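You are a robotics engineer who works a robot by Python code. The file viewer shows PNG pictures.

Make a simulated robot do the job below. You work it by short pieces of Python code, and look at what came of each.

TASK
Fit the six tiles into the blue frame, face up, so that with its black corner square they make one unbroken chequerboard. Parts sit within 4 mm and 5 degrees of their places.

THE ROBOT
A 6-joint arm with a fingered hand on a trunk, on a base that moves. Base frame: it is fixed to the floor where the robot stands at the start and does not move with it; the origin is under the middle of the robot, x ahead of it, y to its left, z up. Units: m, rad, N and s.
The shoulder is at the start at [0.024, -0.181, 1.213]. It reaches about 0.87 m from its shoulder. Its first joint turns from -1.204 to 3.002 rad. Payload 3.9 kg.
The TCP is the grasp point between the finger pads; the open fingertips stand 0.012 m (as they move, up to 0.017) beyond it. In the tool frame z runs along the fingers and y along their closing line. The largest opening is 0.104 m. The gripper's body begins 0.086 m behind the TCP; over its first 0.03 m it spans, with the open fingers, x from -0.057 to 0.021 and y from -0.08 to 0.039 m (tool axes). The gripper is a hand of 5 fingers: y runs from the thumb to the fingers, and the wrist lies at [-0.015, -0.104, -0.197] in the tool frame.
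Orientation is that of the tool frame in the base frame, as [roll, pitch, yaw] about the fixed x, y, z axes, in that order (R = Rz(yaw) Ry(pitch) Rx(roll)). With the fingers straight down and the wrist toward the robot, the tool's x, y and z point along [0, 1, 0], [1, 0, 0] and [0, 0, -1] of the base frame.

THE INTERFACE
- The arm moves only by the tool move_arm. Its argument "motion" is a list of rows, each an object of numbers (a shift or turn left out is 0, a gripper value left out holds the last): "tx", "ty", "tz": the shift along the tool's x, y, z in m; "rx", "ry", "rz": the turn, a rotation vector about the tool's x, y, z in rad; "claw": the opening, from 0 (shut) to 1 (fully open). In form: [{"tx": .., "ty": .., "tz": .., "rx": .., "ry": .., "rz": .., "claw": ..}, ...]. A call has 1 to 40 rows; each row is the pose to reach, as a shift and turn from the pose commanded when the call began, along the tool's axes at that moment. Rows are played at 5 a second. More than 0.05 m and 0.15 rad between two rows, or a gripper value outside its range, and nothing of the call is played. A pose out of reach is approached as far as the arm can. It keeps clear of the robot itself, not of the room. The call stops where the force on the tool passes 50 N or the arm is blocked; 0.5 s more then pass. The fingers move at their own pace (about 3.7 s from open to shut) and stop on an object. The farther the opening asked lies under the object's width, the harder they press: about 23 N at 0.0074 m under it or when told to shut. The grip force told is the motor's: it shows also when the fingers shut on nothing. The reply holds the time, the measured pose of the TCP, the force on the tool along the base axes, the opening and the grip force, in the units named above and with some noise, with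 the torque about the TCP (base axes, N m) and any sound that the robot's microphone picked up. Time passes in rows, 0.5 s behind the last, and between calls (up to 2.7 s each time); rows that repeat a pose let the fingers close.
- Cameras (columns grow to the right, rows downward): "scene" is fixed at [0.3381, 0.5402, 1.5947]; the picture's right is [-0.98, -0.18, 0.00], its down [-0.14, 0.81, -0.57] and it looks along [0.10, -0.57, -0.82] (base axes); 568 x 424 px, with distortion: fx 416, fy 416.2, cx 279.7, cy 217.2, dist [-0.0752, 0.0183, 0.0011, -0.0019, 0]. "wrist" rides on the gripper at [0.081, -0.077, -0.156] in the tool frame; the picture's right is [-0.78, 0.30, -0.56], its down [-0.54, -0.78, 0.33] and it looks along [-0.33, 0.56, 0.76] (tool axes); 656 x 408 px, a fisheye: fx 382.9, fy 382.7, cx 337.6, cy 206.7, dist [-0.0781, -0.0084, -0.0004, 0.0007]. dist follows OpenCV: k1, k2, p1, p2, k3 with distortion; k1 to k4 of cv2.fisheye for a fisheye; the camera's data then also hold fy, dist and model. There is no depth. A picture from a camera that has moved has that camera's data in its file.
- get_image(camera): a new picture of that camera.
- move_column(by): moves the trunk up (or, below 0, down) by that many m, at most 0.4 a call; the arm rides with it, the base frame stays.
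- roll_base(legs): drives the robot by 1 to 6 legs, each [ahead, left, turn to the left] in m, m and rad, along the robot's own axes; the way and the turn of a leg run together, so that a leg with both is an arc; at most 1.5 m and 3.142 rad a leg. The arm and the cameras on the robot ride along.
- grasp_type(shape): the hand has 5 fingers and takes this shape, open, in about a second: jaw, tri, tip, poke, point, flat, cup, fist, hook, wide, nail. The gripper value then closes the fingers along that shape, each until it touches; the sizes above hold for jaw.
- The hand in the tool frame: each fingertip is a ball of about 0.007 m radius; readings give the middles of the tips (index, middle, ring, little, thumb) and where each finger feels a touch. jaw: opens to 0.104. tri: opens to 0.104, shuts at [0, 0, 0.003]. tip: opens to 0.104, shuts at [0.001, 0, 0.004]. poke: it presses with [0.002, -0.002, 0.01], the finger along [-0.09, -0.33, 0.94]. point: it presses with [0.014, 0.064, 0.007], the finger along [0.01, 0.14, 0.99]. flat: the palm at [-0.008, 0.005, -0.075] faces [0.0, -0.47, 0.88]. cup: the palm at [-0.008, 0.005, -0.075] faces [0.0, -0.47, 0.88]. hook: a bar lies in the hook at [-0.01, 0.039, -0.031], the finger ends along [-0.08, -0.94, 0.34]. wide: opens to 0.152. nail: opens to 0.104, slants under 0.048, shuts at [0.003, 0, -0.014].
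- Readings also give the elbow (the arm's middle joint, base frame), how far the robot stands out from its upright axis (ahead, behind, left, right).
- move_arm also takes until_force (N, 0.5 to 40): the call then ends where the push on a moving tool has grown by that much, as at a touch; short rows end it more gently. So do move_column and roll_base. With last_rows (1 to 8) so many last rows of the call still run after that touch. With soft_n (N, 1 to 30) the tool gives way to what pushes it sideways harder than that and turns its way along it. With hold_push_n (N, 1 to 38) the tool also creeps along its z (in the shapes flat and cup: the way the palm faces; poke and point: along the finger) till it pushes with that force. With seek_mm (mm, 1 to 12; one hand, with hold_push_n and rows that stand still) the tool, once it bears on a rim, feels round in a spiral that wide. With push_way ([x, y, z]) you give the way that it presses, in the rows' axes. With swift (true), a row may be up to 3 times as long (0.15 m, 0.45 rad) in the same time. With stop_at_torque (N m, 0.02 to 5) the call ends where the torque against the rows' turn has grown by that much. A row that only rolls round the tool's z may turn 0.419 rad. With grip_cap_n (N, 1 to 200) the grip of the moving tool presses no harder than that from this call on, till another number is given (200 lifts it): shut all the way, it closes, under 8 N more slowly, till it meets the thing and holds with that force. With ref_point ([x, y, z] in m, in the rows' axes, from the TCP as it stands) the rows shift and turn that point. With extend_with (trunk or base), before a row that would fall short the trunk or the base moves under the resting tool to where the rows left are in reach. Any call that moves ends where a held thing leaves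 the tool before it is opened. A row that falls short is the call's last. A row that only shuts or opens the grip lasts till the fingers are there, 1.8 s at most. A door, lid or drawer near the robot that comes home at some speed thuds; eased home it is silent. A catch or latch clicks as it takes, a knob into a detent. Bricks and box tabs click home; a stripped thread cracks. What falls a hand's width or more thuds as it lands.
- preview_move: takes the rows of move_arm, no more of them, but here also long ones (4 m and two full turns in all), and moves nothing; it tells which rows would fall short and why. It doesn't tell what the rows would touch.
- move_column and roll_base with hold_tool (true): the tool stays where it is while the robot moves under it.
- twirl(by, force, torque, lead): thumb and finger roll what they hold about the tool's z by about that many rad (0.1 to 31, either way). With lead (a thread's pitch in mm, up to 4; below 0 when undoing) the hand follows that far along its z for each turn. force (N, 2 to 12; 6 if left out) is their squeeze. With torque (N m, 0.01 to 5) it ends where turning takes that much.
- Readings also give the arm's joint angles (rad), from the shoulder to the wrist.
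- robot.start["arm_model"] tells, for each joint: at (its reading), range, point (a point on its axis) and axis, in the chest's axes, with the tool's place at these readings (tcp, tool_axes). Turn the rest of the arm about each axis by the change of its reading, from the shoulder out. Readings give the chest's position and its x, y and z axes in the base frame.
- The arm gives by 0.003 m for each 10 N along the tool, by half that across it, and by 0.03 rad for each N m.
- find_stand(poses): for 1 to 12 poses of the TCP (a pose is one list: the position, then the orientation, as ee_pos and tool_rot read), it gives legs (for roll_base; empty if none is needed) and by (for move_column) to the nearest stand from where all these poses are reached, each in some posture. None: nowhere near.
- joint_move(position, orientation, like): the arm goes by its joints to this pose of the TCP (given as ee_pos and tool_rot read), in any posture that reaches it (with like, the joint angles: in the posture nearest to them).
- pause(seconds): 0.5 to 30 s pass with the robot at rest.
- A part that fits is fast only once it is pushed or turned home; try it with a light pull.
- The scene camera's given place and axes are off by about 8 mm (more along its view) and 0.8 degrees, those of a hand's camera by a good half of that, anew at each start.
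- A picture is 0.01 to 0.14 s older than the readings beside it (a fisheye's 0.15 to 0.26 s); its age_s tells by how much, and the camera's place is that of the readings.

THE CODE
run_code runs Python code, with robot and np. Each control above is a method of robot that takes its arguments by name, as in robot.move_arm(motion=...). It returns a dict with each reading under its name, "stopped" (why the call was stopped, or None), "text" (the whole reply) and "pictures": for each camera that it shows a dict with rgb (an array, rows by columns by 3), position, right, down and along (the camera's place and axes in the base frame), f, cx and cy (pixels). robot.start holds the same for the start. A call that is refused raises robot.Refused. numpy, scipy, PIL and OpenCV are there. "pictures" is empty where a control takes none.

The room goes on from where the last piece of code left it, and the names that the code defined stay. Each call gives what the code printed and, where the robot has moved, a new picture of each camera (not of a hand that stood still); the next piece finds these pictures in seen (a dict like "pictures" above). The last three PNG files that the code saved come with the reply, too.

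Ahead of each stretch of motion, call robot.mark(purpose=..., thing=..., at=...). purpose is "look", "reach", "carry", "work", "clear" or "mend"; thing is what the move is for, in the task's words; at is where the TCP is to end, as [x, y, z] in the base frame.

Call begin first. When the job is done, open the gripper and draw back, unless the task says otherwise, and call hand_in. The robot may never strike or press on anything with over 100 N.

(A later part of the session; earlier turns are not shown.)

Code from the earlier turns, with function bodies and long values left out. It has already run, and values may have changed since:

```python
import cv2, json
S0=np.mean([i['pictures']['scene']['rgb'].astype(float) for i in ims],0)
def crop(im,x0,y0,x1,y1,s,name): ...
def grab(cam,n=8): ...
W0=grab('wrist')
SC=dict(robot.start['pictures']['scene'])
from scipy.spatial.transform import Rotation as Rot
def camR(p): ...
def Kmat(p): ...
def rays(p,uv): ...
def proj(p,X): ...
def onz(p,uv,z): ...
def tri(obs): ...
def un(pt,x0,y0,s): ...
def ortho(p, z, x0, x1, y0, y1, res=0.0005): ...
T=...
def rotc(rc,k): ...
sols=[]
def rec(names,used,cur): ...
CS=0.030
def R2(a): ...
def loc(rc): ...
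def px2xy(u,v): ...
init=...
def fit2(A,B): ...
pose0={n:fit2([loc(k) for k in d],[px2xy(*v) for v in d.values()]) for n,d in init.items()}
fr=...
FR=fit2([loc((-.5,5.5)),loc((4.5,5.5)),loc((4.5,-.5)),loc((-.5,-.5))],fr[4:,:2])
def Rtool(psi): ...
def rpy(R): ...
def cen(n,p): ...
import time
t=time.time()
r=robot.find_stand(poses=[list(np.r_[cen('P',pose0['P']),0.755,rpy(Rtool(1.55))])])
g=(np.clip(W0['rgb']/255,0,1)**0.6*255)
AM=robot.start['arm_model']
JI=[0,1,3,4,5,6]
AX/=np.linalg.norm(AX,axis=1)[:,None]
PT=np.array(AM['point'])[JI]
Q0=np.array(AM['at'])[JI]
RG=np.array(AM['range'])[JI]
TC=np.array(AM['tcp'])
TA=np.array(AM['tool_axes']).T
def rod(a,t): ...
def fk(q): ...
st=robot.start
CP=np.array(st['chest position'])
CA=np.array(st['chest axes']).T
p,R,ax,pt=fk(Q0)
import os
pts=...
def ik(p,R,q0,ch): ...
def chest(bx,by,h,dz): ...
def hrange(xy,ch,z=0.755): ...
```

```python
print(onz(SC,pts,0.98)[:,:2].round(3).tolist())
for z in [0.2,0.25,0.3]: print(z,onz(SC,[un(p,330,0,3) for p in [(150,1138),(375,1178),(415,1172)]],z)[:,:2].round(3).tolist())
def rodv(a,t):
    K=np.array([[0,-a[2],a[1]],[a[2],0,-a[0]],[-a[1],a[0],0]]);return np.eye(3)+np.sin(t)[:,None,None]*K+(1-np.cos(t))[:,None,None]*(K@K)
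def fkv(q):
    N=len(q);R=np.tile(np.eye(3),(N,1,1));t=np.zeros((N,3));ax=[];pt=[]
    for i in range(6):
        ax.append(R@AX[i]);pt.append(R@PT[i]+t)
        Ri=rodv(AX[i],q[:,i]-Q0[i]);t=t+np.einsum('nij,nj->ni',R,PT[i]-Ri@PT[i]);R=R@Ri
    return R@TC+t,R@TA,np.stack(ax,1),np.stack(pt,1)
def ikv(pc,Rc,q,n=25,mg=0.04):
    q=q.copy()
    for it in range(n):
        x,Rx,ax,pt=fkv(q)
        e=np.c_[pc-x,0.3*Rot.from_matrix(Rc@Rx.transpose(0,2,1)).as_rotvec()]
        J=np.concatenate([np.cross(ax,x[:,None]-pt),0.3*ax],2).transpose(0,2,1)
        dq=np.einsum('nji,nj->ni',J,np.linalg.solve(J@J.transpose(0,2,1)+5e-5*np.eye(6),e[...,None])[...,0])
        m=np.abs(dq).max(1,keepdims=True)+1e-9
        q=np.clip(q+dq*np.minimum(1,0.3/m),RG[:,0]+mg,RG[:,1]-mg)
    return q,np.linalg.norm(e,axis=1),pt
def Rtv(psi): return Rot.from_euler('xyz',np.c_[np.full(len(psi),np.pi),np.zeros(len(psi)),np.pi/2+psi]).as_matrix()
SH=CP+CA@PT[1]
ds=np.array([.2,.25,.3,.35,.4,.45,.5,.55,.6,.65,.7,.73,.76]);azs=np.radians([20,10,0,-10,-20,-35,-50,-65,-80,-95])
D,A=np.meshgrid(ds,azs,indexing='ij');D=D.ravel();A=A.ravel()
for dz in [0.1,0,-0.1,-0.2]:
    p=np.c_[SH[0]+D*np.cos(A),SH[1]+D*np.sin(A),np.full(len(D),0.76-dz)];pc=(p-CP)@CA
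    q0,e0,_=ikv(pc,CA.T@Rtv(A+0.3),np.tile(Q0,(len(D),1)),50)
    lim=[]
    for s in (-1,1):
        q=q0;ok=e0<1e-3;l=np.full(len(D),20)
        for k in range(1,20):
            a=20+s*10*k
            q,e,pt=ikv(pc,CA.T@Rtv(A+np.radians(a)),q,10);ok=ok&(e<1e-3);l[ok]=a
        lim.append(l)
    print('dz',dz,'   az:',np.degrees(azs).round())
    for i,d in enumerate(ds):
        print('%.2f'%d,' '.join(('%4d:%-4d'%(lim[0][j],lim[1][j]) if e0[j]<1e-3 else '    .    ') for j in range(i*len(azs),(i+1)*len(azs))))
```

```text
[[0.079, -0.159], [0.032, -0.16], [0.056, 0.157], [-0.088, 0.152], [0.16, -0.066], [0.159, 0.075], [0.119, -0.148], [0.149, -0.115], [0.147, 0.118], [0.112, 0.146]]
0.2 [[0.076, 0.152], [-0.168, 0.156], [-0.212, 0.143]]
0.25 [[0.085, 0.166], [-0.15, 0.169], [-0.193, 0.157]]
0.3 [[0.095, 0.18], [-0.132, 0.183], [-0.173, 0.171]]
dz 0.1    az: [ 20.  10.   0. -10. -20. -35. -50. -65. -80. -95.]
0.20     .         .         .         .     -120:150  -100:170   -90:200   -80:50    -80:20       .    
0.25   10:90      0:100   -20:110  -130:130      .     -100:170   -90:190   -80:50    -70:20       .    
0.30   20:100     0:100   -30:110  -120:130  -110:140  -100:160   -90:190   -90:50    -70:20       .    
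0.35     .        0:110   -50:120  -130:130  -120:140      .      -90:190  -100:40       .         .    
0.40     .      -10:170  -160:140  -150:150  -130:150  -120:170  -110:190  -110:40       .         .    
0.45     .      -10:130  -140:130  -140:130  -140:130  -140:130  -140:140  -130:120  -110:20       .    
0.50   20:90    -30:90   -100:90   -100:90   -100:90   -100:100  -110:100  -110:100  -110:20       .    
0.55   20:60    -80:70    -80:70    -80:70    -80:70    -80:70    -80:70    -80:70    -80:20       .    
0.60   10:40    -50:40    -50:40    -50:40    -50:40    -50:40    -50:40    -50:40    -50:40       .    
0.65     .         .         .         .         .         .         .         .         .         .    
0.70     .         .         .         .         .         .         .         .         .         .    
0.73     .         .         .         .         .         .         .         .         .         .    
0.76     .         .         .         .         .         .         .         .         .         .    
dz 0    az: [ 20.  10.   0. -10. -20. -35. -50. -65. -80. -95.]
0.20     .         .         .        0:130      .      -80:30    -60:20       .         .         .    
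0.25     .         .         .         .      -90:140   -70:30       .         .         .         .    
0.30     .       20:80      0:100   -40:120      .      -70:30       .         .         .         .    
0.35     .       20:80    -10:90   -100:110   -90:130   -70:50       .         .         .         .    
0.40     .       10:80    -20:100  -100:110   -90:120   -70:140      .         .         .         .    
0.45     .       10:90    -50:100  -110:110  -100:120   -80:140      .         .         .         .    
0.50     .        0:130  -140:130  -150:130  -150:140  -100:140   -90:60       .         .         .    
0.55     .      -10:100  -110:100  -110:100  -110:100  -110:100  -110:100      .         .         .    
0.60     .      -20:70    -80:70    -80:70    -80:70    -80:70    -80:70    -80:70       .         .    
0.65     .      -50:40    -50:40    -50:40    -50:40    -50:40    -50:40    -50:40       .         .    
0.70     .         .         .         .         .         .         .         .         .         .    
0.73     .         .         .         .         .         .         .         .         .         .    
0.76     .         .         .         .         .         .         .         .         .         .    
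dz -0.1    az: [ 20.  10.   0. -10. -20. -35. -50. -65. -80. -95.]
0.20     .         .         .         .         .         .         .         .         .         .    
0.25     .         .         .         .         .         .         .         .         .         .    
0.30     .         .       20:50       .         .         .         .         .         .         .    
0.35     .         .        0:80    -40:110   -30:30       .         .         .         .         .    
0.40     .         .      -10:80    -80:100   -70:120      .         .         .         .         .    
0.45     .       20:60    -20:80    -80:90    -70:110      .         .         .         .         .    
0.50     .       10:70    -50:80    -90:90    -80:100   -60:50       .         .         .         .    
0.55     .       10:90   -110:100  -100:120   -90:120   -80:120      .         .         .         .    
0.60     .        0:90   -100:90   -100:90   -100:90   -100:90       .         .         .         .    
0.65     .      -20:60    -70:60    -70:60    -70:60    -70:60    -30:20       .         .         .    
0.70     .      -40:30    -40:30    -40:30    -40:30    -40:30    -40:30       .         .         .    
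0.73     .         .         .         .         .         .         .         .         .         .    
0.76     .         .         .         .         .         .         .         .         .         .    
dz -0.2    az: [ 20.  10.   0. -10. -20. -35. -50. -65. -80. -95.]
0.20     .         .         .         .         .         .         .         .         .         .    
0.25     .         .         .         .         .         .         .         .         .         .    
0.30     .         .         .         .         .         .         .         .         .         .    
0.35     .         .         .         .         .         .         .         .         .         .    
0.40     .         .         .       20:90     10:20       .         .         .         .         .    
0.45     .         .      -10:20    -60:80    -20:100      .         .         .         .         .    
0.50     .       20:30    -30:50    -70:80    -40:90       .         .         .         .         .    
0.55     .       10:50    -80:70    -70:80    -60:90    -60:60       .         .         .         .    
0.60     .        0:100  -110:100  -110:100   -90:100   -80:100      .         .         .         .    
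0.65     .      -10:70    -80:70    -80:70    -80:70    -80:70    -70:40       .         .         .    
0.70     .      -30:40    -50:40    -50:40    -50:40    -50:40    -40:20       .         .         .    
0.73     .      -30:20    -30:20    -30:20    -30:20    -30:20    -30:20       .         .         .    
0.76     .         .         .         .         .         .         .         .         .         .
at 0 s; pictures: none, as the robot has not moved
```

```python
SOL={n:p[:3] for n,p in sols[0].items()}
def goal(n,FR):
    k,dr,dc=SOL[n];return np.r_[FR[:2]+R2(FR[2])@loc((dr,dc)),FR[2]+k*np.pi/2]
def f2t(n,rc):
    k,dr,dc=SOL[n];return rotc((rc[0]-dr,rc[1]-dc),-k)
opts=[('P',(3.2,.5),-90),('L5',(4,3.2),0),('L5',(3,2),-90),('V',(2,3),-90),('V',(3,4),0),('F',(1,.5),-90),('F',(1,.5),90),('F',(1,1),0),('F',(1,1),180),('L4',(1,5),-90),('U',(0,3),0),('U',(.4,3),-90)]
PO=[]
for n,rc,a in opts:
    l=loc(f2t(n,rc));g=goal(n,FR);p=pose0[n]
    pp=FR[2]+np.radians(a)
    PO.append(np.r_[p[:2]+R2(p[2])@l,pp-g[2]+p[2]]);PO.append(np.r_[g[:2]+R2(g[2])@l,pp])
PO=np.array(PO);PO[:,2]=(PO[:,2]+np.pi)%(2*np.pi)-np.pi
for o,a,b in zip(opts,PO[::2],PO[1::2]): print(o,a[:2].round(3),np.degrees(a[2]).round(),b[:2].round(3),np.degrees(b[2]).round())
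TH=np.radians(8.6)
ped=np.array([[0.079,-0.162],[0.162,-0.07],[0.162,0.07],[0.119,-0.15],[0.15,-0.118],[0.15,0.118],[0.119,0.15],[-.19,-.16],[-.23,-.12]])
def umax(h,cl=0.025): return 0.2276-(ped@R2(h).T)[:,0].max()-cl
def solve(stands,poses,z=0.757):
    # stands: bx,by,h,dz
    S=np.repeat(stands,len(poses),0);Pp=np.tile(poses,(len(stands),1))
    d=Pp[:,:2]-S[:,:2];c,s=np.cos(S[:,2]),np.sin(S[:,2])
    p=np.c_[c*d[:,0]+s*d[:,1],-s*d[:,0]+c*d[:,1],z-S[:,3]];psi=Pp[:,2]-S[:,2]
    az=np.arctan2(p[:,1]-SH[1],p[:,0]-SH[0]);rel=(psi-az+np.pi)%(2*np.pi)-np.pi
    q=np.c_[np.full(len(p),.3),-az*.8,np.full(len(p),1.3),np.zeros(len(p)),np.full(len(p),-1.3),-rel*.8]
    q,e,pt=ikv((p-CP)@CA,CA.T@Rtv(psi),q,22,0.0)
    m=np.minimum(q-RG[:,0],RG[:,1]-q);m[:,2]=np.minimum(m[:,2],q[:,2]-0.3)
    m=np.minimum(m.min(1),np.abs(q[:,1]-1.5));m[e>1e-3]=-1
    return m.reshape(len(stands),-1),q.reshape(len(stands),-1,6)
ST=[];UV=[]
for h in np.radians([-10,0,10,20,30,40,50,60]):
    for du in [0,-0.05]:
        for v in np.arange(-0.05,0.41,0.05):
            for dz in [0.1,0.05,0,-0.05,-0.1,-0.15]:
                u=umax(h)+du;ST.append(np.r_[R2(TH)@[u,v],h+TH,dz]);UV.append([u,v,np.degrees(h),dz])
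ST=np.array(ST);UV=np.array(UV)
t=time.time();M,Q=solve(ST,PO);print(time.time()-t)
np.set_printoptions(linewidth=200,suppress=True)
print('P pick');
for i in np.argsort(-M[:,0])[:10]: print(UV[i].round(3),M[i,0].round(2),Q[i,0].round(2))
sc=np.zeros(len(ST))
for n in T:
    idx=[i for i,o in enumerate(opts) if o[0]==n]
    f=lambda m: (m>0.03)+np.clip(m,0,0.2)
    sc+=np.max([f(M[:,2*i])+f(M[:,2*i+1]) for i in idx],0)
print([o[0]+str(o[2]) for o in opts])
for i in np.argsort(-sc)[:25]: print(UV[i].round(3),sc[i].round(2),' | '.join('%4.2f %4.2f'%(max(a,0),max(b,0)) for a,b in M[i].reshape(-1,2)).replace('0.00','  . '))
```

```text
('P', (3.2, 0.5), -90) [0.874 0.003] -2.0 [0.313 0.033] -81.0
('L5', (4, 3.2), 0) [0.617 0.336] 110.0 [ 0.301 -0.051] 9.0
('L5', (3, 2), -90) [0.573 0.352] 20.0 [ 0.326 -0.011] -81.0
('V', (2, 3), -90) [ 0.664 -0.083] 20.0 [ 0.36  -0.036] -81.0
('V', (3, 4), 0) [ 0.703 -0.101] 110.0 [ 0.335 -0.07 ] 9.0
('F', (1, 0.5), -90) [0.552 0.149] 106.0 [0.378 0.043] -81.0
('F', (1, 0.5), 90) [0.552 0.149] -74.0 [0.378 0.043] 99.0
('F', (1, 1), 0) [0.548 0.163] -164.0 [0.38  0.028] 9.0
('F', (1, 1), 180) [0.548 0.163] 16.0 [0.38  0.028] -171.0
('L4', (1, 5), -90) [0.734 0.08 ] 23.0 [ 0.399 -0.091] -81.0
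('U', (0, 3), 0) [ 0.565 -0.107] 106.0 [ 0.419 -0.027] 9.0
('U', (0.4, 3), -90) [ 0.569 -0.119] 16.0 [ 0.407 -0.029] -81.0
2.5510246753692627
P pick
[ 0.011 -0.05  50.    -0.15 ] 0.63 [ 0.72  0.81  0.93  0.24 -1.22  0.64]
[ 0.011  0.    50.    -0.15 ] 0.58 [ 0.61  0.92  0.97  0.39 -1.18  0.63]
[ 0.011  0.    50.    -0.1  ] 0.55 [ 0.61  0.86  0.85  0.34 -1.05  0.62]
[ 0.011  0.05  50.    -0.1  ] 0.54 [ 0.52  0.96  0.84  0.48 -1.    0.58]
[ 0.013 -0.05  60.    -0.05 ] 0.52 [ 0.28  0.98  0.9   0.48 -0.94  0.87]
[ 0.011 -0.05  50.    -0.1  ] 0.51 [ 0.71  0.77  0.81  0.21 -1.08  0.64]
[ 0.011  0.1   50.    -0.1  ] 0.47 [ 0.48  1.03  0.77  0.61 -0.93  0.5 ]
[ 0.011  0.05  50.    -0.15 ] 0.47 [ 0.5   1.03  0.96  0.54 -1.12  0.61]
[ 0.013  0.    60.    -0.05 ] 0.42 [ 0.11  1.08  0.91  0.64 -0.85  0.88]
[ 0.012  0.05  40.    -0.15 ] 0.4 [ 0.94  0.71  0.7   0.2  -1.1   0.4 ]
['P-90', 'L50', 'L5-90', 'V-90', 'V0', 'F-90', 'F90', 'F0', 'F180', 'L4-90', 'U0', 'U-90']
[ 0.021  0.25  20.     0.05 ] 13.2   .  0.23 |   .    .  | 0.29 0.23 | 0.67 0.23 |   .    .  | 0.43 0.18 | 0.35 0.31 |   .  0.35 | 0.71   .  | 0.31 0.33 |   .  0.24 | 0.44 0.22
[ 0.014  0.2   30.     0.1  ] 13.2   .  0.29 |   .  0.03 | 0.38 0.30 | 0.64 0.30 |   .  0.03 | 0.63 0.23 | 0.39 0.47 |   .  0.38 | 0.73   .  | 0.26 0.39 |   .  0.31 | 0.53 0.29
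[ 0.014  0.15  30.     0.1  ] 13.2   .  0.26 |   .  0.14 | 0.30 0.28 | 0.71 0.26 |   .  0.15 | 0.62 0.23 | 0.39 0.59 |   .  0.49 | 0.59   .  | 0.37 0.30 | 0.31 0.43 | 0.60 0.24
[ 0.012  0.15  40.     0.1  ] 13.2   .  0.21 |   .    .  | 0.46 0.23 | 0.54 0.23 |   .    .  | 0.77 0.15 | 0.29 0.27 |   .  0.31 | 0.79   .  | 0.59 0.35 | 0.38 0.20 |   .  0.22
[ 0.012  0.1   40.     0.1  ] 13.18   .  0.20 |   .  0.11 | 0.38 0.20 | 0.61 0.18 |   .  0.11 | 0.78 0.13 | 0.30 0.43 |   .  0.44 | 0.66   .  | 0.61 0.24 | 0.46 0.34 | 0.37 0.16
[ 0.021  0.2   20.     0.05 ] 13.18   .  0.26 |   .  0.02 | 0.20 0.23 | 0.74 0.20 |   .    .  | 0.42 0.20 | 0.34 0.52 |   .  0.39 | 0.55   .  | 0.44 0.23 | 0.08 0.42 | 0.52 0.18
[ 0.014  0.1   30.     0.1  ] 13.13   .  0.13 |   .  0.25 | 0.23 0.26 | 0.79 0.25 |   .  0.26 | 0.62 0.23 | 0.35 0.56 |   .  0.48 | 0.47   .  | 0.39 0.25 | 0.63 0.54 | 0.70 0.22
[ 0.014  0.25  30.     0.05 ] 13.07   .  0.16 |   .    .  | 0.48 0.21 | 0.46 0.27 |   .    .  | 0.61 0.11 | 0.25   .  |   .  0.02 | 0.75   .  | 0.53 0.26 |   .    .  | 0.31 0.26
[ 0.012  0.05  40.     0.1  ] 13.06   .  0.13 |   .  0.22 | 0.32 0.19 | 0.69 0.16 |   .  0.22 | 0.74 0.13 | 0.31 0.50 |   .  0.43 | 0.54   .  | 0.60 0.17 | 0.48 0.47 | 0.47 0.13
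[ 0.021  0.15  20.     0.05 ] 13.0   .  0.09 |   .  0.19 | 0.12 0.26 | 0.82 0.21 |   .  0.20 | 0.42 0.21 | 0.26 0.47 |   .  0.38 | 0.41   .  | 0.50 0.19 | 0.41 0.45 | 0.63 0.18
[ 0.014  0.15  30.     0.05 ] 12.99   .  0.18 |   .    .  | 0.29 0.14 | 0.58 0.11 |   .    .  | 0.56 0.09 | 0.24 0.36 |   .  0.37 | 0.63   .  | 0.68 0.16 | 0.49 0.29 | 0.35 0.09
[ 0.031  0.3   10.     0.   ] 12.98   .  0.17 |   .    .  | 0.19 0.15 | 0.52 0.17 |   .    .  | 0.23 0.14 | 0.33 0.30 |   .  0.28 | 0.66   .  | 0.14 0.28 |   .    .  | 0.50 0.17
[ 0.011  0.1   50.     0.1  ] 12.94   .  0.13 |   .    .  | 0.55 0.16 | 0.46 0.17 |   .    .  | 0.63 0.07 | 0.20 0.13 | 0.07 0.27 | 0.85   .  | 0.73 0.28 | 0.36 0.14 |   .  0.16
[ 0.011  0.05  50.     0.1  ] 12.92   .  0.11 |   .  0.11 | 0.48 0.12 | 0.53 0.11 |   .  0.09 | 0.76 0.04 | 0.21 0.32 | 0.13 0.41 | 0.73 0.25 | 0.75 0.18 | 0.32 0.29 | 0.14 0.09
[ 0.031  0.25  10.     0.   ] 12.9   .  0.23 |   .    .  | 0.08 0.17 | 0.77 0.14 |   .    .  | 0.23 0.17 | 0.27 0.49 |   .  0.28 | 0.49   .  | 0.40 0.18 |   .  0.43 | 0.55 0.14
[ 0.014  0.2   30.     0.05 ] 12.88   .  0.15 |   .    .  | 0.38 0.15 | 0.50 0.16 |   .    .  | 0.59 0.09 | 0.24 0.06 |   .  0.25 | 0.76   .  | 0.63 0.30 | 0.33 0.02 | 0.30 0.14
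[ 0.014  0.1   30.     0.05 ] 12.87   .  0.08 |   .  0.16 | 0.21 0.17 | 0.67 0.11 |   .  0.15 | 0.53 0.12 | 0.25 0.40 |   .  0.37 | 0.48   .  | 0.69 0.10 | 0.51 0.41 | 0.48 0.08
[ 0.012  0.    40.     0.1  ] 12.84   .  0.04 |   .  0.24 | 0.17 0.14 | 0.79 0.16 |   .  0.34 | 0.72 0.14 | 0.36 0.51 |   .  0.28 | 0.44   .  | 0.54 0.14 | 0.54 0.54 | 0.59 0.12
[ 0.031  0.2   10.     0.05 ] 12.82   .  0.11 |   .  0.25 | 0.03 0.28 | 0.74 0.30 |   .  0.29 | 0.35 0.19 | 0.19 0.58 |   .  0.40 | 0.34   .  | 0.09 0.29 |   .  0.49 | 0.78 0.29
[-0.039  0.05  50.     0.1  ] 12.8   .  0.05 |   .  0.18 | 0.46 0.07 | 0.57 0.09 |   .  0.15 | 0.78 0.03 | 0.33 0.41 |   .  0.49 | 0.79 0.21 | 0.32 0.19 | 0.44 0.35 | 0.30 0.09
[ 0.011  0.    50.     0.1  ] 12.78   .  0.10 |   .  0.22 | 0.42 0.10 | 0.61 0.08 |   .  0.21 | 0.88 0.04 | 0.24 0.47 |   .  0.40 | 0.61 0.12 | 0.72 0.10 | 0.33 0.43 | 0.27 0.05
[ 0.012  0.1   40.     0.05 ] 12.63   .  0.09 |   .    .  | 0.38 0.07 | 0.41 0.03 |   .    .  | 0.76   .  | 0.14 0.19 |   .  0.35 | 0.71   .  | 0.84 0.10 | 0.24 0.20 |   .    . 
[ 0.011 -0.05  50.     0.1  ] 12.61   .  0.08 |   .  0.16 | 0.11 0.09 | 0.70 0.06 |   .  0.32 | 0.85 0.04 | 0.30 0.48 |   .  0.27 | 0.52 0.02 | 0.66 0.06 | 0.38 0.52 | 0.43 0.03
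[ 0.021  0.15  20.     0.   ] 12.58   .  0.04 |   .  0.05 | 0.09 0.15 | 0.73 0.07 |   .    .  | 0.32 0.12 | 0.22 0.33 |   .  0.21 | 0.41   .  | 0.72 0.03 | 0.40 0.29 | 0.39 0.04
[-0.039  0.    50.     0.1  ] 12.54   .  0.05 |   .  0.30 | 0.10 0.05 | 0.63 0.05 |   .  0.29 | 0.82 0.03 | 0.36 0.57 |   .  0.55 | 0.69 0.10 | 0.27 0.10 | 0.44 0.51 | 0.42 0.05
at 0 s; pictures: none, as the robot has not moved
```

```python
cw=un((375,516),0,330,8)
print(onz(W0,[cw,un((0,280),0,330,8),un((468,0),0,330,8),un((520,995),0,0,5),un((1145,0),0,0,5)],0.738)[:,:2]@R2(TH))
print(tri([(SC,(354.3,164.8)),(W0,cw)]))
sel=[1,4,5,6,7,10,11,12,13,18,19,20,21,22,23]
res=[]
for h in [30,34,38,42,46]:
    for v in [0.04,0.07,0.1,0.13,0.16]:
        u=umax(np.radians(h));b=np.r_[R2(TH)@[u,v],np.radians(h)+TH]
        m1,q1=solve(np.array([np.r_[b,dz] for dz in (0,-.05,-.1,-.15,-.2)]),PO[:1])
        m2,q2=solve(np.array([np.r_[b,0.12]]),PO[sel])
        m3,q3=solve(np.array([np.r_[b,0.12]]),PO[sel],0.80)
        print(h,v,np.where(m1[:,0]>-.9,q1[:,0,2],0).round(2),np.maximum(np.minimum(m2,m3)[0],0).round(2))
```

```text
[[ 0.22917524 -0.31081325]
 [ 0.22773123 -0.25135909]
 [ 0.29804676 -0.31058177]
 [ 0.43564166 -0.30955273]
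 [ 0.79430684 -0.30459533]]
(array([ 0.2703635 , -0.27197334,  0.72897108]), [array([-0.1,  0. ]), array([-0. ,  0.3])])
30 0.04 [0.   0.   0.   0.   0.37] [0.   0.   0.09 0.87 0.2  0.58 0.11 0.19 0.48 0.07 0.16 0.66 0.51 0.76 0.16]
30 0.07 [0.   0.   0.   0.   0.33] [0.04 0.16 0.16 0.8  0.19 0.57 0.18 0.3  0.48 0.15 0.17 0.62 0.5  0.69 0.16]
30 0.1 [0. 0. 0. 0. 0.] [0.11 0.22 0.23 0.74 0.19 0.58 0.18 0.33 0.48 0.17 0.18 0.5  0.51 0.61 0.16]
30 0.13 [0. 0. 0. 0. 0.] [0.19 0.26 0.22 0.69 0.19 0.58 0.17 0.32 0.5  0.15 0.21 0.22 0.43 0.54 0.16]
30 0.16 [0. 0. 0. 0. 0.] [0.23 0.31 0.22 0.64 0.2  0.6  0.16 0.32 0.5  0.   0.25 0.   0.34 0.49 0.18]
34 0.04 [0.   0.   0.   0.44 0.58] [0.02 0.05 0.14 0.78 0.16 0.61 0.15 0.31 0.46 0.28 0.13 0.55 0.5  0.62 0.12]
34 0.07 [0.   0.   0.   0.4  0.56] [0.09 0.25 0.2  0.71 0.15 0.62 0.14 0.3  0.46 0.31 0.14 0.52 0.5  0.55 0.12]
34 0.1 [0.   0.   0.   0.22 0.5 ] [0.16 0.29 0.19 0.65 0.15 0.64 0.13 0.29 0.47 0.33 0.17 0.5  0.42 0.48 0.12]
34 0.13 [0.   0.   0.   0.   0.37] [0.2  0.33 0.19 0.6  0.16 0.65 0.13 0.28 0.46 0.31 0.21 0.3  0.33 0.41 0.14]
34 0.16 [0. 0. 0. 0. 0.] [0.2  0.38 0.19 0.56 0.18 0.67 0.13 0.28 0.35 0.27 0.27 0.   0.23 0.37 0.16]
38 0.04 [0.   0.   0.4  0.63 0.72] [0.07 0.23 0.16 0.69 0.12 0.67 0.1  0.27 0.43 0.4  0.1  0.45 0.49 0.47 0.08]
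38 0.07 [0.   0.   0.31 0.61 0.71] [0.14 0.31 0.16 0.62 0.12 0.69 0.09 0.25 0.44 0.43 0.13 0.42 0.42 0.39 0.08]
38 0.1 [0.   0.   0.   0.55 0.66] [0.17 0.35 0.15 0.57 0.12 0.72 0.09 0.25 0.42 0.44 0.17 0.41 0.33 0.31 0.1 ]
38 0.13 [0.   0.   0.   0.43 0.59] [0.16 0.4  0.16 0.52 0.14 0.75 0.09 0.24 0.3  0.42 0.23 0.34 0.23 0.24 0.12]
38 0.16 [0.   0.   0.   0.   0.44] [0.16 0.44 0.17 0.48 0.18 0.75 0.1  0.24 0.17 0.39 0.31 0.   0.13 0.   0.16]
42 0.04 [0.   0.   0.62 0.77 0.85] [0.12 0.33 0.12 0.6  0.08 0.75 0.05 0.22 0.42 0.51 0.09 0.35 0.43 0.31 0.05]
42 0.07 [0.   0.   0.58 0.75 0.83] [0.13 0.37 0.12 0.54 0.09 0.78 0.05 0.21 0.4  0.53 0.13 0.33 0.33 0.21 0.06]
42 0.1 [0.   0.   0.51 0.71 0.8 ] [0.13 0.42 0.13 0.49 0.11 0.78 0.05 0.2  0.28 0.53 0.18 0.33 0.24 0.11 0.08]
42 0.13 [0.   0.   0.27 0.64 0.74] [0.13 0.46 0.14 0.46 0.14 0.71 0.06 0.2  0.13 0.51 0.27 0.35 0.13 0.   0.12]
42 0.16 [0.   0.   0.   0.49 0.63] [0.14 0.51 0.17 0.42 0.19 0.64 0.08 0.2  0.   0.48 0.29 0.   0.02 0.   0.18]
46 0.04 [0.   0.47 0.75 0.88 0.95] [0.09 0.4  0.09 0.52 0.05 0.83 0.01 0.18 0.39 0.58 0.09 0.26 0.35 0.13 0.02]
46 0.07 [0.   0.38 0.72 0.86 0.93] [0.09 0.44 0.09 0.47 0.07 0.75 0.01 0.17 0.27 0.6  0.14 0.26 0.25 0.02 0.04]
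46 0.1 [0.   0.   0.67 0.82 0.9 ] [0.1  0.48 0.11 0.44 0.1  0.67 0.02 0.16 0.13 0.6  0.22 0.28 0.14 0.   0.08]
46 0.13 [0.   0.   0.57 0.76 0.85] [0.11 0.53 0.13 0.43 0.15 0.6  0.04 0.16 0.   0.58 0.25 0.31 0.04 0.   0.14]
46 0.16 [0.   0.   0.   0.65 0.76] [0.13 0.58 0.17 0.41 0.22 0.52 0.07 0.17 0.   0.55 0.14 0.   0.   0.   0.22]
at 0 s; pictures: none, as the robot has not moved
```

```python
def hyp(stand,x,y,z,psi):
    d=R2(-stand[2])@(np.array([x,y])-stand[:2]);return np.r_[d,z-stand[3]],Rtool(psi-stand[2])
p0=np.array(st['ee_pos']);R0=Rot.from_euler('xyz',st['tool_rot']).as_matrix()
def row(p0,R0,p,R,claw=None):
    t=R0.T@(p-p0);r=Rot.from_matrix(R0.T@R).as_rotvec()
    d=dict(zip(['tx','ty','tz','rx','ry','rz'],map(float,np.r_[t,r])))
    if claw is not None: d['claw']=float(np.clip(claw,0,1))
    return d
h=np.radians(36);B=np.r_[R2(TH)@[umax(h),0.10],h+TH];print(B)
for i in [0]+sel:
    s=np.r_[B,-0.18 if i==0 else 0.10]
    p,R=hyp(s,PO[i,0],PO[i,1],0.755,PO[i,2])
    r=robot.find_stand(poses=[list(np.r_[p,rpy(R)])])
    az=np.arctan2(p[1]-SH[1],p[0]-SH[0])
    pv=robot.preview_move(motion=[row(p0,R0,np.r_[0.42,-0.35,p[2]],Rtool(-0.3)),row(p0,R0,p,R)])
    print(opts[i//2],'place' if i%2 else 'pick',r['text'].replace('\n',' '),'|',pv['text'].split('fingertips')[0],solve(s[None],PO[i:i+1])[1].round(2))
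```

```text
[-0.00319842  0.10065343  0.77841685]
('P', (3.2, 0.5), -90) pick legs: [[0.0, -0.15, 0.0]] by: -0.1 | every row is in reach
 [[[ 1.1   0.7   0.55  0.17 -1.07  0.26]]]
('P', (3.2, 0.5), -90) place legs: [] by: 0.0 | would fall short: row 2 (row 2: the arm would meet the robot's body; short by 0.161 m and 1.204 rad; another posture of the arm reaches the last pose; with extend_with the robot looks for a place from which the rows are in reach)
 [[[-0.34 -0.2   1.8  -0.73 -1.77  2.14]]]
('L5', (3, 2), -90) pick legs: [] by: -0.1 | every row is in reach
 [[[ 0.48 -0.08  0.93 -0.46 -0.81  0.67]]]
('L5', (3, 2), -90) place legs: [[0.0, 0.075, 0.0]] by: 0.0 | would fall short: row 2 (row 2: the arm would meet the robot's body; short by 0.14 m and 0.995 rad; the last pose is in reach with the trunk moved by 0.1 m; with extend_with the robot looks for a place from which the rows are in reach)
 [[[-0.4  -0.07  1.86 -0.59 -1.78  2.17]]]
('V', (2, 3), -90) pick legs: [[0.0, -0.075, 0.0]] by: 0.0 | every row is in reach
 [[[-0.18  0.82  1.27  0.68 -0.51  0.33]]]
('V', (2, 3), -90) place legs: [] by: 0.0 | every row is in reach
 [[[-0.39  0.09  1.85 -0.44 -1.8   2.2 ]]]
('F', (1, 0.5), -90) pick legs: [] by: -0.1 | every row is in reach
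 [[[ 0.24  0.52  1.28  1.14 -1.31 -1.33]]]
('F', (1, 0.5), -90) place legs: [[-0.075, 0.0, 0.0]] by: 0.0 | would fall short: row 2 (row 2: the arm would meet the robot's body; short by 0.103 m and 1.012 rad; the last pose is in reach with the trunk moved by 0.05 m; with extend_with the robot looks for a place from which the rows are in reach)
 [[[-0.18 -0.06  1.69 -0.59 -1.84  2.14]]]
('F', (1, 0.5), 90) pick legs: [] by: -0.1 | every row is in reach
 [[[ 0.42  0.04  0.99 -0.53 -1.67  2.08]]]
('F', (1, 0.5), 90) place legs: [] by: 0.0 | every row is in reach
 [[[-0.6   0.78  1.98  1.18 -0.77 -0.95]]]
('L4', (1, 5), -90) pick legs: [] by: -0.2 | every row is in reach
 [[[ 0.45  0.5   0.83  0.45 -0.66  0.04]]]
('L4', (1, 5), -90) place legs: [] by: 0.0 | every row is in reach
 [[[-0.45  0.33  1.85 -0.18 -1.77  2.3 ]]]
('U', (0, 3), 0) pick legs: [[0.0, -0.15, 0.0]] by: 0.0 | every row is in reach
 [[[-0.05  0.97  0.98  1.78 -1.26 -1.84]]]
('U', (0, 3), 0) place legs: [] by: 0.0 | every row is in reach
 [[[-0.73  0.45  1.91 -0.33 -0.74  1.22]]]
('U', (0.4, 3), -90) pick legs: [] by: 0.0 | every row is in reach
 [[[-0.65  0.9   1.51  0.1  -0.35  1.17]]]
('U', (0.4, 3), -90) place legs: [] by: 0.0 | every row is in reach
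 [[[-0.27  0.17  1.76 -0.35 -1.83  2.2 ]]]
at 0 s; pictures: scene, wrist
```

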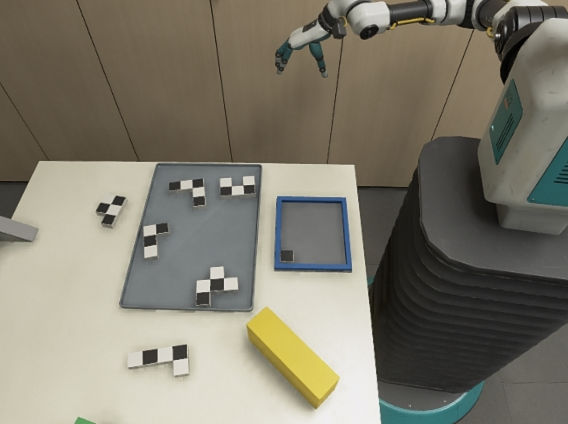

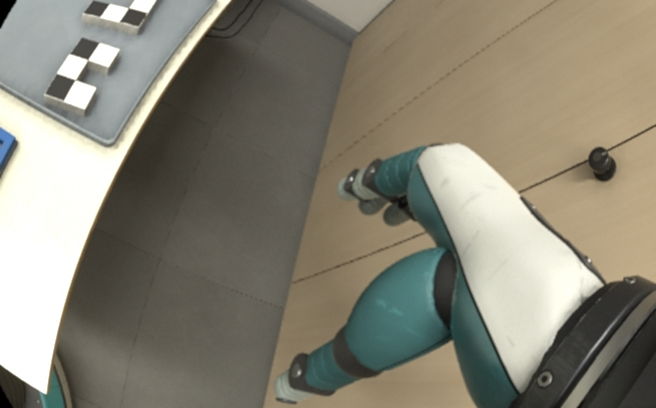

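```python
def elbclear(q):
    sh=q.shape[:-1];x,Rx,ax,pt=fkv(q.reshape(-1,6));pt=CP+pt@CA.T;best=np.full(len(pt),9.)
    for a,b in [(1,2),(2,3),(3,4),(4,5)]:
        for s in ([.7,.85,1] if a==1 else [.33,.66,1]):
            e=pt[:,a]*(1-s)+pt[:,b]*s
            dx=np.maximum(np.maximum(e[:,0]-0.075,-0.16-e[:,0]),0);dy=np.maximum(np.abs(e[:,1])-0.075,0)
            d=np.hypot(np.maximum(np.hypot(dx,dy)-0.085,0),np.maximum(e[:,2]-0.98,0));best=np.minimum(best,d)
    return best.reshape(sh)
print(elbclear(np.array([[-0.34,-0.2,1.8,-0.73,-1.77,2.14],[-0.4,-0.07,1.86,-0.59,-1.78,2.17],[-0.39,0.09,1.85,-0.44,-1.8,2.2],[0.48,-0.08,0.93,-0.46,-0.81,0.67]])))
sel2=[1,4,5,6,7,10,11,18,19,22,23]
ST=[];UV=[]
for h in np.radians([5,10,15,20,25,30,35,40]):
    for du in [0,-0.025]:
        for v in np.arange(0.14,0.41,0.02):
            for dz in [0.125,0.1,0.075,0.05,0.025,0]:
                u=umax(h)+du;ST.append(np.r_[R2(TH)@[u,v],h+TH,dz]);UV.append([u,v,np.degrees(h),dz])
ST=np.array(ST);UV=np.array(UV)
M,Q=solve(ST,PO);EC=elbclear(Q);M2=np.minimum(M,(EC-0.05)*5)
sc=M2[:,sel2].min(1)
print([o[0]+str(o[2]) for o in opts])
for i in np.argsort(-sc)[:20]: print(UV[i].round(3),sc[i].round(2),' | '.join('%4.2f %4.2f'%(max(a,0),max(b,0)) for a,b in M2[i].reshape(-1,2)).replace('0.00','  . '))
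```

```text
[0.         0.         0.04480516 0.0370551 ]
['P-90', 'L50', 'L5-90', 'V-90', 'V0', 'F-90', 'F90', 'F0', 'F180', 'L4-90', 'U0', 'U-90']
[ 0.012  0.26  40.     0.1  ] 0.16   .  0.32 |   .    .  | 0.18 0.30 | 0.33 0.27 |   .    .  | 0.58 0.29 | 0.34   .  |   .  0.02 | 0.66   .  | 0.27 0.16 |   .    .  | 0.32 0.37
[ 0.012  0.22  40.     0.125] 0.07   .  0.11 |   .    .  | 0.07 0.31 | 0.48 0.43 |   .    .  | 0.71 0.23 | 0.22 0.26 |   .  0.20 | 0.47   .  | 0.12 0.37 |   .  0.13 | 0.44 0.42
[-0.013  0.22  35.     0.075] 0.04   .  0.14 |   .    .  | 0.04 0.22 | 0.51 0.28 |   .    .  | 0.66 0.14 | 0.19 0.07 |   .  0.19 | 0.47   .  | 0.15 0.40 |   .  0.02 | 0.39 0.27
[ 0.014  0.28  30.     0.075] 0.03   .  0.26 |   .    .  | 0.03 0.34 | 0.37 0.41 |   .    .  | 0.61 0.22 | 0.20 0.04 |   .  0.05 | 0.54   .  | 0.04 0.30 |   .    .  | 0.30 0.39
[ 0.012  0.24  35.     0.1  ] 0.03   .  0.15 |   .    .  | 0.03 0.34 | 0.53 0.39 |   .    .  | 0.72 0.24 | 0.19 0.21 |   .  0.17 | 0.47   .  | 0.24 0.37 |   .  0.08 | 0.42 0.38
[-0.013  0.2   35.     0.075] 0.01   .  0.05 |   .    .  | 0.01 0.19 | 0.53 0.23 |   .    .  | 0.66 0.12 | 0.15 0.13 |   .  0.26 | 0.40   .  | 0.28 0.40 |   .  0.11 | 0.41 0.22
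[-0.011  0.24  30.     0.05 ] -0.0   .  0.13 |   .    .  |   .  0.18 | 0.53 0.23 |   .    .  | 0.55 0.10 | 0.16 0.08 |   .  0.14 | 0.45   .  | 0.18 0.42 |   .    .  | 0.29 0.22
[ 0.014  0.26  30.     0.05 ] -0.01   .  0.17 |   .    .  |   .  0.23 | 0.46 0.31 |   .    .  | 0.62 0.12 | 0.17   .  |   .    .  | 0.53   .  | 0.50 0.20 |   .    .  | 0.30 0.29
[ 0.012  0.22  35.     0.1  ] -0.01   .  0.06 |   .    .  |   .  0.28 | 0.54 0.34 |   .    .  | 0.70 0.17 | 0.15   .  |   .  0.22 | 0.41   .  | 0.35 0.42 |   .  0.13 | 0.43 0.33
[ 0.014  0.26  30.     0.075] -0.02   .  0.19 |   .    .  |   .  0.30 | 0.53 0.35 |   .    .  | 0.62 0.20 | 0.16 0.07 |   .  0.13 | 0.47   .  | 0.28 0.37 |   .    .  | 0.35 0.33
[ 0.017  0.3   25.     0.05 ] -0.02   .  0.22 |   .    .  |   .  0.30 | 0.36 0.38 |   .    .  | 0.50 0.18 | 0.17 0.10 |   .    .  | 0.53   .  | 0.04 0.29 |   .    .  | 0.26 0.35
[-0.011  0.22  30.     0.05 ] -0.03   .  0.05 |   .    .  |   .  0.14 | 0.54 0.18 |   .    .  | 0.55 0.08 | 0.12 0.01 |   .  0.23 | 0.38   .  | 0.30 0.36 |   .    .  | 0.32 0.18
[-0.013  0.18  35.     0.075] -0.04   .    .  |   .    .  |   .  0.17 | 0.55 0.19 |   .    .  | 0.65 0.09 | 0.12 0.22 |   .  0.32 | 0.34   .  | 0.34 0.33 |   .  0.18 | 0.42 0.19
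[-0.008  0.26  25.     0.025] -0.04   .  0.09 |   .    .  |   .  0.13 | 0.57 0.19 |   .    .  | 0.44 0.06 | 0.12 0.03 |   .    .  | 0.42   .  | 0.15 0.43 |   .    .  | 0.23 0.18
[-0.011  0.2   30.     0.05 ] -0.05   .    .  |   .    .  |   .  0.13 | 0.56 0.14 |   .    .  | 0.55 0.07 | 0.09 0.09 |   .  0.32 | 0.31   .  | 0.36 0.29 |   .  0.11 | 0.34 0.14
[ 0.012  0.2   35.     0.1  ] -0.05   .    .  |   .    .  |   .  0.19 | 0.56 0.30 |   .    .  | 0.66 0.10 | 0.11 0.32 |   .  0.28 | 0.35   .  | 0.41 0.43 |   .  0.18 | 0.44 0.29
[ 0.014  0.24  30.     0.075] -0.06   .  0.09 |   .    .  |   .  0.26 | 0.54 0.30 |   .    .  | 0.62 0.18 | 0.11 0.12 |   .  0.20 | 0.40   .  | 0.38 0.44 |   .  0.06 | 0.39 0.28
[-0.008  0.24  25.     0.025] -0.06   .  0.06 |   .    .  |   .  0.10 | 0.58 0.14 |   .    .  | 0.44 0.05 | 0.09 0.13 |   .  0.18 | 0.35   .  | 0.29 0.32 |   .    .  | 0.25 0.13
[ 0.017  0.28  25.     0.05 ] -0.07   .  0.20 |   .    .  |   .  0.26 | 0.54 0.31 |   .    .  | 0.51 0.16 | 0.12 0.07 |   .  0.03 | 0.46   .  | 0.29 0.38 |   .    .  | 0.28 0.29
[-0.004  0.28  20.     0.   ] -0.07   .  0.05 |   .    .  |   .  0.09 | 0.55 0.15 |   .    .  | 0.34 0.03 | 0.09   .  |   .    .  | 0.38   .  | 0.04 0.40 |   .    .  | 0.25 0.13
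at 0 s; pictures: none, as the robot has not moved
```

```python
ST=[];UV=[]
for h in np.radians([40,43,46,49,52,55,58,62]):
    for du in [0,-0.015]:
        for v in np.arange(0.12,0.31,0.015):
            for dz in [0.13,0.115,0.1,0.08]:
                u=umax(h)+du;ST.append(np.r_[R2(TH)@[u,v],h+TH,dz]);UV.append([u,v,np.degrees(h),dz])
ST=np.array(ST);UV=np.array(UV)
M,Q=solve(ST,PO);EC=elbclear(Q);M2=np.minimum(M,(EC-0.05)*5)
sc=M2[:,sel2].min(1)
PP=[]
for dz in [0,-.05,-.1,-.15,-.2]:
    S=ST.copy();S[:,3]=dz;PP.append(solve(S,PO[:1])[0][:,0])
PP=np.maximum(np.array(PP).T,0)
for i in np.argsort(-sc)[:16]: print(UV[i].round(3),sc[i].round(2),M2[i,sel2].round(2),PP[i].round(2))
print()
for i in np.argsort(-np.minimum(sc,PP.max(1)))[:10]: print(UV[i].round(3),sc[i].round(2),M2[i,sel2].round(2),PP[i].round(2))
```

```text
[ 0.012  0.24  40.     0.115] 0.12 [0.21 0.12 0.39 0.39 0.37 0.65 0.29 0.16 0.28 0.4  0.45] [0. 0. 0. 0. 0.]
[ 0.012  0.27  40.     0.1  ] 0.07 [0.34 0.2  0.28 0.07 0.24 0.57 0.31 0.13 0.13 0.37 0.35] [0. 0. 0. 0. 0.]
[ 0.012  0.255 43.     0.115] 0.06 [0.33 0.21 0.29 0.06 0.26 0.57 0.33 0.07 0.17 0.33 0.34] [0. 0. 0. 0. 0.]
[ 0.012  0.21  40.     0.13 ] 0.05 [0.06 0.05 0.26 0.51 0.42 0.72 0.19 0.05 0.41 0.46 0.41] [0. 0. 0. 0. 0.]
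[-0.003  0.165 40.     0.115] -0.06 [-0.06  0.01  0.13  0.58  0.29  0.66  0.08  0.27  0.41  0.45  0.28] [0. 0. 0. 0. 0.]
[-0.003  0.15  40.     0.115] -0.12 [-0.12  0.    0.07  0.6   0.25  0.63  0.03  0.31  0.38  0.45  0.26] [0. 0. 0. 0. 0.]
[ 0.012  0.15  40.     0.13 ] -0.18 [-0.18 -0.03  0.02  0.63  0.19  0.61 -0.01  0.36  0.41  0.47  0.27] [0.   0.   0.   0.13 0.3 ]
[-0.003  0.135 40.     0.13 ] -0.18 [-0.18  0.01  0.01  0.65  0.17  0.58 -0.02  0.08  0.38  0.52  0.24] [0. 0. 0. 0. 0.]
[-0.003  0.135 40.     0.115] -0.19 [-0.19 -0.    0.02  0.62  0.19  0.6  -0.01  0.34  0.34  0.46  0.24] [0. 0. 0. 0. 0.]
[-0.003  0.135 40.     0.1  ] -0.19 [-0.19 -0.01  0.03  0.57  0.21  0.63 -0.01  0.47  0.31  0.38  0.19] [0. 0. 0. 0. 0.]
[-0.003  0.12  43.     0.13 ] -0.19 [-0.19  0.02 -0.01  0.64  0.16  0.61 -0.02  0.29  0.36  0.45  0.25] [0.   0.   0.   0.   0.22]
[ 0.012  0.135 40.     0.13 ] -0.24 [-0.24 -0.04 -0.04  0.65  0.14  0.58 -0.05  0.38  0.38  0.47  0.22] [0.   0.   0.   0.23 0.35]
[ 0.012  0.135 40.     0.115] -0.24 [-0.24 -0.05 -0.03  0.61  0.16  0.61 -0.04  0.5   0.34  0.4   0.24] [0.   0.   0.   0.23 0.35]
[-0.003  0.12  40.     0.13 ] -0.25 [-0.25  0.01 -0.05  0.67  0.11  0.55 -0.06  0.15  0.35  0.53  0.19] [0. 0. 0. 0. 0.]
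[-0.003  0.12  40.     0.115] -0.25 [-0.25 -0.   -0.04  0.64  0.13  0.57 -0.06  0.35  0.31  0.47  0.21] [0. 0. 0. 0. 0.]
[-0.003  0.12  40.     0.08 ] -0.25 [-0.25 -0.02 -0.03  0.53  0.13  0.64 -0.04  0.6   0.22  0.27  0.12] [0. 0. 0. 0. 0.]

[ 0.012  0.24  40.     0.115] 0.12 [0.21 0.12 0.39 0.39 0.37 0.65 0.29 0.16 0.28 0.4  0.45] [0. 0. 0. 0. 0.]
[ 0.012  0.27  40.     0.1  ] 0.07 [0.34 0.2  0.28 0.07 0.24 0.57 0.31 0.13 0.13 0.37 0.35] [0. 0. 0. 0. 0.]
[ 0.012  0.255 43.     0.115] 0.06 [0.33 0.21 0.29 0.06 0.26 0.57 0.33 0.07 0.17 0.33 0.34] [0. 0. 0. 0. 0.]
[ 0.012  0.21  40.     0.13 ] 0.05 [0.06 0.05 0.26 0.51 0.42 0.72 0.19 0.05 0.41 0.46 0.41] [0. 0. 0. 0. 0.]
[-0.003  0.165 40.     0.115] -0.06 [-0.06  0.01  0.13  0.58  0.29  0.66  0.08  0.27  0.41  0.45  0.28] [0. 0. 0. 0. 0.]
[-0.003  0.15  40.     0.115] -0.12 [-0.12  0.    0.07  0.6   0.25  0.63  0.03  0.31  0.38  0.45  0.26] [0. 0. 0. 0. 0.]
[ 0.012  0.15  40.     0.13 ] -0.18 [-0.18 -0.03  0.02  0.63  0.19  0.61 -0.01  0.36  0.41  0.47  0.27] [0.   0.   0.   0.13 0.3 ]
[-0.003  0.135 40.     0.13 ] -0.18 [-0.18  0.01  0.01  0.65  0.17  0.58 -0.02  0.08  0.38  0.52  0.24] [0. 0. 0. 0. 0.]
[-0.003  0.135 40.     0.115] -0.19 [-0.19 -0.    0.02  0.62  0.19  0.6  -0.01  0.34  0.34  0.46  0.24] [0. 0. 0. 0. 0.]
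[-0.003  0.135 40.     0.1  ] -0.19 [-0.19 -0.01  0.03  0.57  0.21  0.63 -0.01  0.47  0.31  0.38  0.19] [0. 0. 0. 0. 0.]
at 0 s; pictures: none, as the robot has not moved
```

```python
for hd in [58,62,66,70,74,78]:
    for dz in [0,-0.05]:
        for z in [0.755,0.83]:
            m,q=solve(np.array([[0,0,np.radians(hd),dz]]),PO[:1],z);print(hd,dz,z,m.round(2),q.round(2))
robot.mark(purpose='reach',thing='P-shaped tile',at=[0.874,0.003,0.755])
r=robot.grasp_type(shape='tri');print(r['text'])
```

```text
58 0 0.755 [[-1.]] [[[ 0.97  0.69  0.1   0.17 -0.58  0.43]]]
58 0 0.83 [[0.25]] [[[ 0.8   0.78  0.55  0.24 -0.9   0.52]]]
58 -0.05 0.755 [[-0.07]] [[[ 0.97  0.74  0.23  0.16 -0.71  0.45]]]
58 -0.05 0.83 [[0.46]] [[[ 0.74  0.84  0.76  0.3  -1.07  0.55]]]
62 0 0.755 [[-1.]] [[[ 0.87  0.77  0.17  0.26 -0.6   0.44]]]
62 0 0.83 [[0.39]] [[[ 0.61  0.89  0.69  0.38 -0.93  0.6 ]]]
62 -0.05 0.755 [[0.24]] [[[ 0.68  0.85  0.54  0.33 -0.83  0.55]]]
62 -0.05 0.83 [[0.53]] [[[ 0.55  0.97  0.87  0.44 -1.07  0.64]]]
66 0 0.755 [[-1.]] [[[ 0.58  0.86  0.44  0.42 -0.71  0.56]]]
66 0 0.83 [[0.49]] [[[ 0.39  1.01  0.8   0.53 -0.92  0.71]]]
66 -0.05 0.755 [[0.37]] [[[ 0.46  0.95  0.67  0.48 -0.85  0.65]]]
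66 -0.05 0.83 [[0.38]] [[[ 0.29  1.12  0.96  0.63 -1.03  0.78]]]
70 0 0.755 [[-1.]] [[[ 0.65  0.92  0.24  0.48 -0.6   0.48]]]
70 0 0.83 [[0.36]] [[[ 0.11  1.14  0.89  0.71 -0.86  0.85]]]
70 -0.05 0.755 [[0.44]] [[[ 0.22  1.06  0.77  0.64 -0.82  0.78]]]
70 -0.05 0.83 [[0.15]] [[[-0.17  1.35  1.06  0.93 -0.85  1.02]]]
74 0 0.755 [[0.14]] [[[ 0.34  1.    0.44  0.65 -0.64  0.62]]]
74 0 0.83 [[0.19]] [[[-0.3   1.31  0.96  0.95 -0.7   1.06]]]
74 -0.05 0.755 [[0.32]] [[[-0.09  1.18  0.85  0.83 -0.73  0.93]]]
74 -0.05 0.83 [[-1.]] [[[-0.74  1.61  1.09  1.28 -0.55  1.27]]]
78 0 0.755 [[0.26]] [[[ 0.05  1.08  0.56  0.83 -0.61  0.75]]]
78 0 0.83 [[-1.]] [[[-1.04  1.6   1.    1.36 -0.31  1.39]]]
78 -0.05 0.755 [[0.18]] [[[-0.49  1.32  0.91  1.05 -0.57  1.13]]]
78 -0.05 0.83 [[-1.]] [[[-0.82  1.59  1.09  1.33 -0.53  1.3 ]]]
time: 0.9
ee_pos: [0.4459, -0.3972, 0.9382]
tool_rot: [3.141, -0.001, 1.571]
contact_force: [0.0, -0.9, 0.2]
torque: [0.0, -0.03, 0.04]
finger_gap: 0.1022
grasp_force: 0.0
shape: tri
fingertips: [[0.0086, 0.0582, 0.0028], [-0.0088, 0.0588, 0.0041], [-0.0243, -0.0079, -0.0495], [-0.0374, -0.0088, -0.0561], [-0.0005, -0.059, 0.0023]]
joint angles: [-0.093, 1.272, 0.0, 2.168, 0.867, -1.08, 0.653]
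elbow: [0.0366, -0.4974, 1.1131]
trunk travel left (down, up): [-0.318, 0.139]
robot x, y, heading: [-0.0022, 0.0011, 0.001]
stands out: [0.521, 0.284, 0.284, 0.579]
chest position: [-0.0152, -0.0046, 1.2138]
chest axes: [[0.9986, 0.0002, -0.0525], [0.0, 1.0, 0.0038], [0.0525, -0.0038, 0.9986]]
at 1 s; pictures: scene, wrist
```

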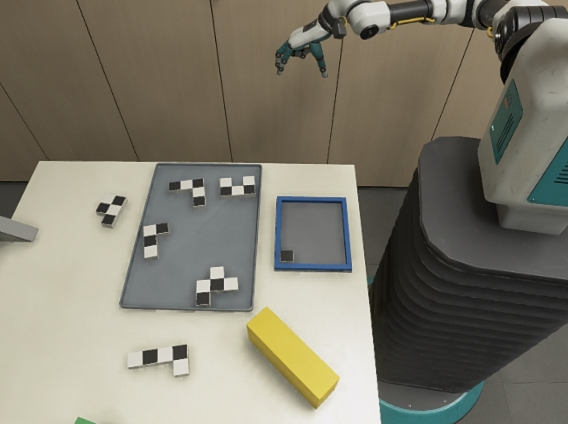

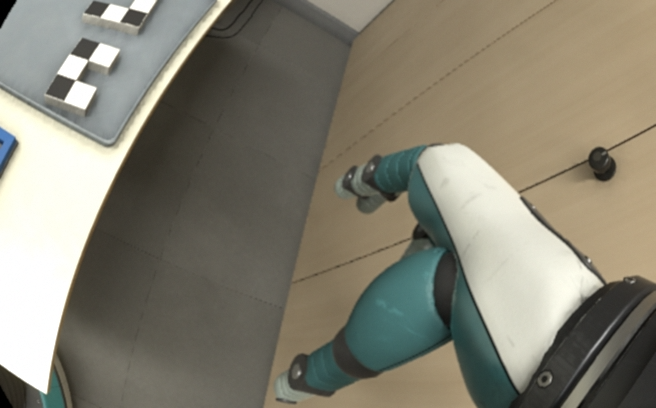

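```python
VIEWS=[];LAST=r
def snap(tag,n=6):
    p=grab('wrist',n);p['tag']=tag;p['r']={k:v for k,v in LAST.items() if k!='pictures'};VIEWS.append(p);return p
def show(r):
    print({k:r.get(k) for k in ['stopped','time','ee_pos','tool_rot','contact_force','finger_gap','grasp_force','joint angles']})
    print('tips',[r['fingertips'][i] for i in (0,1,4)],{k:v for k,v in r.items() if k not in robot.start})
snap('start')
LAST=r=robot.roll_base(legs=[[0,0,np.radians(60)]]);print(r['text'])
snap('turn');S1=grab('scene')
```

```text
time: 4.0
ee_pos: [0.5681, 0.182, 0.9399]
tool_rot: [-3.141, -0.001, 2.609]
contact_force: [-0.4, -0.3, 0.4]
torque: [0.02, -0.03, 0.01]
finger_gap: 0.1022
grasp_force: 0.1
shape: tri
fingertips: [[0.0086, 0.0582, 0.0028], [-0.0088, 0.0588, 0.0041], [-0.0245, -0.0077, -0.0545], [-0.0363, -0.0078, -0.062], [0.0003, -0.0606, 0.002]]
joint angles: [-0.091, 1.272, 0.0, 2.166, 0.867, -1.08, 0.653]
elbow: [0.4513, -0.2181, 1.1136]
trunk travel left (down, up): [-0.318, 0.139]
robot x, y, heading: [0.002, 0.0022, 1.036]
stands out: [0.521, 0.312, 0.284, 0.579]
chest position: [-0.0038, -0.0154, 1.2144]
chest axes: [[0.5068, 0.8604, -0.0524], [-0.8615, 0.5077, 0.0039], [0.0299, 0.0432, 0.9986]]
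at 4 s; pictures: scene, wrist
```

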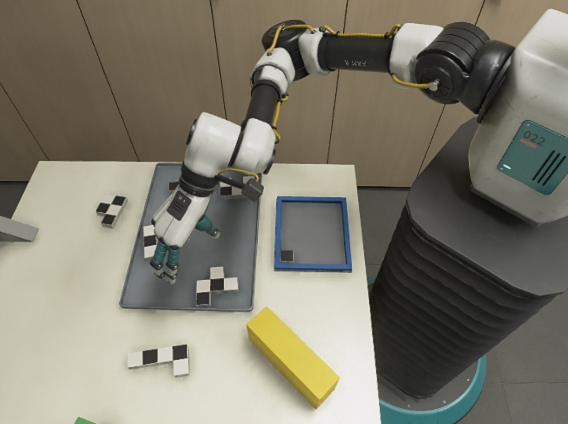

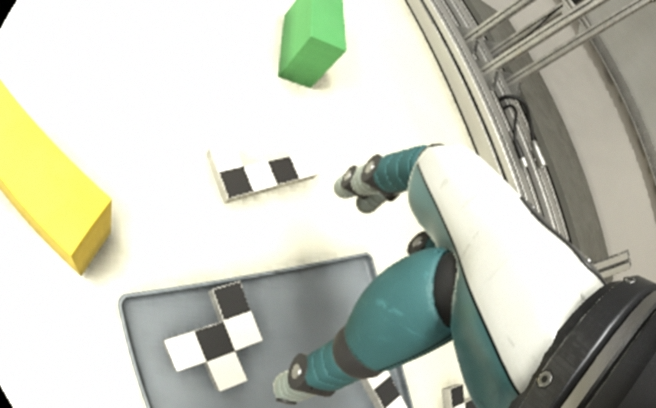

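```python
LAST=r=robot.move_column(by=-0.1);print(r['text'])
p=snap('low');crop(p['rgb'],0,0,656,408,2,'a.png')
```

```text
time: 5.8
ee_pos: [0.5677, 0.1815, 0.797]
tool_rot: [-3.051, -0.002, 2.609]
contact_force: [-0.7, -0.3, -0.1]
torque: [-0.02, -0.02, 0.02]
finger_gap: 0.1022
grasp_force: 0.0
shape: tri
fingertips: [[0.0086, 0.0582, 0.0028], [-0.0088, 0.0588, 0.0041], [-0.0245, -0.0077, -0.0545], [-0.0363, -0.0078, -0.062], [0.0003, -0.0606, 0.002]]
joint angles: [-0.162, 1.388, 0.0, 2.175, 0.871, -0.976, 0.74]
elbow: [0.4649, -0.2055, 1.0418]
trunk travel left (down, up): [-0.218, 0.239]
robot x, y, heading: [0.002, 0.0022, 1.036]
stands out: [0.523, 0.312, 0.284, 0.584]
chest position: [0.0086, 0.0081, 1.1118]
chest axes: [[0.5019, 0.8517, -0.1506], [-0.8613, 0.5081, 0.0037], [0.0796, 0.1279, 0.9886]]
at 6 s; pictures: scene, wrist, a.png
```

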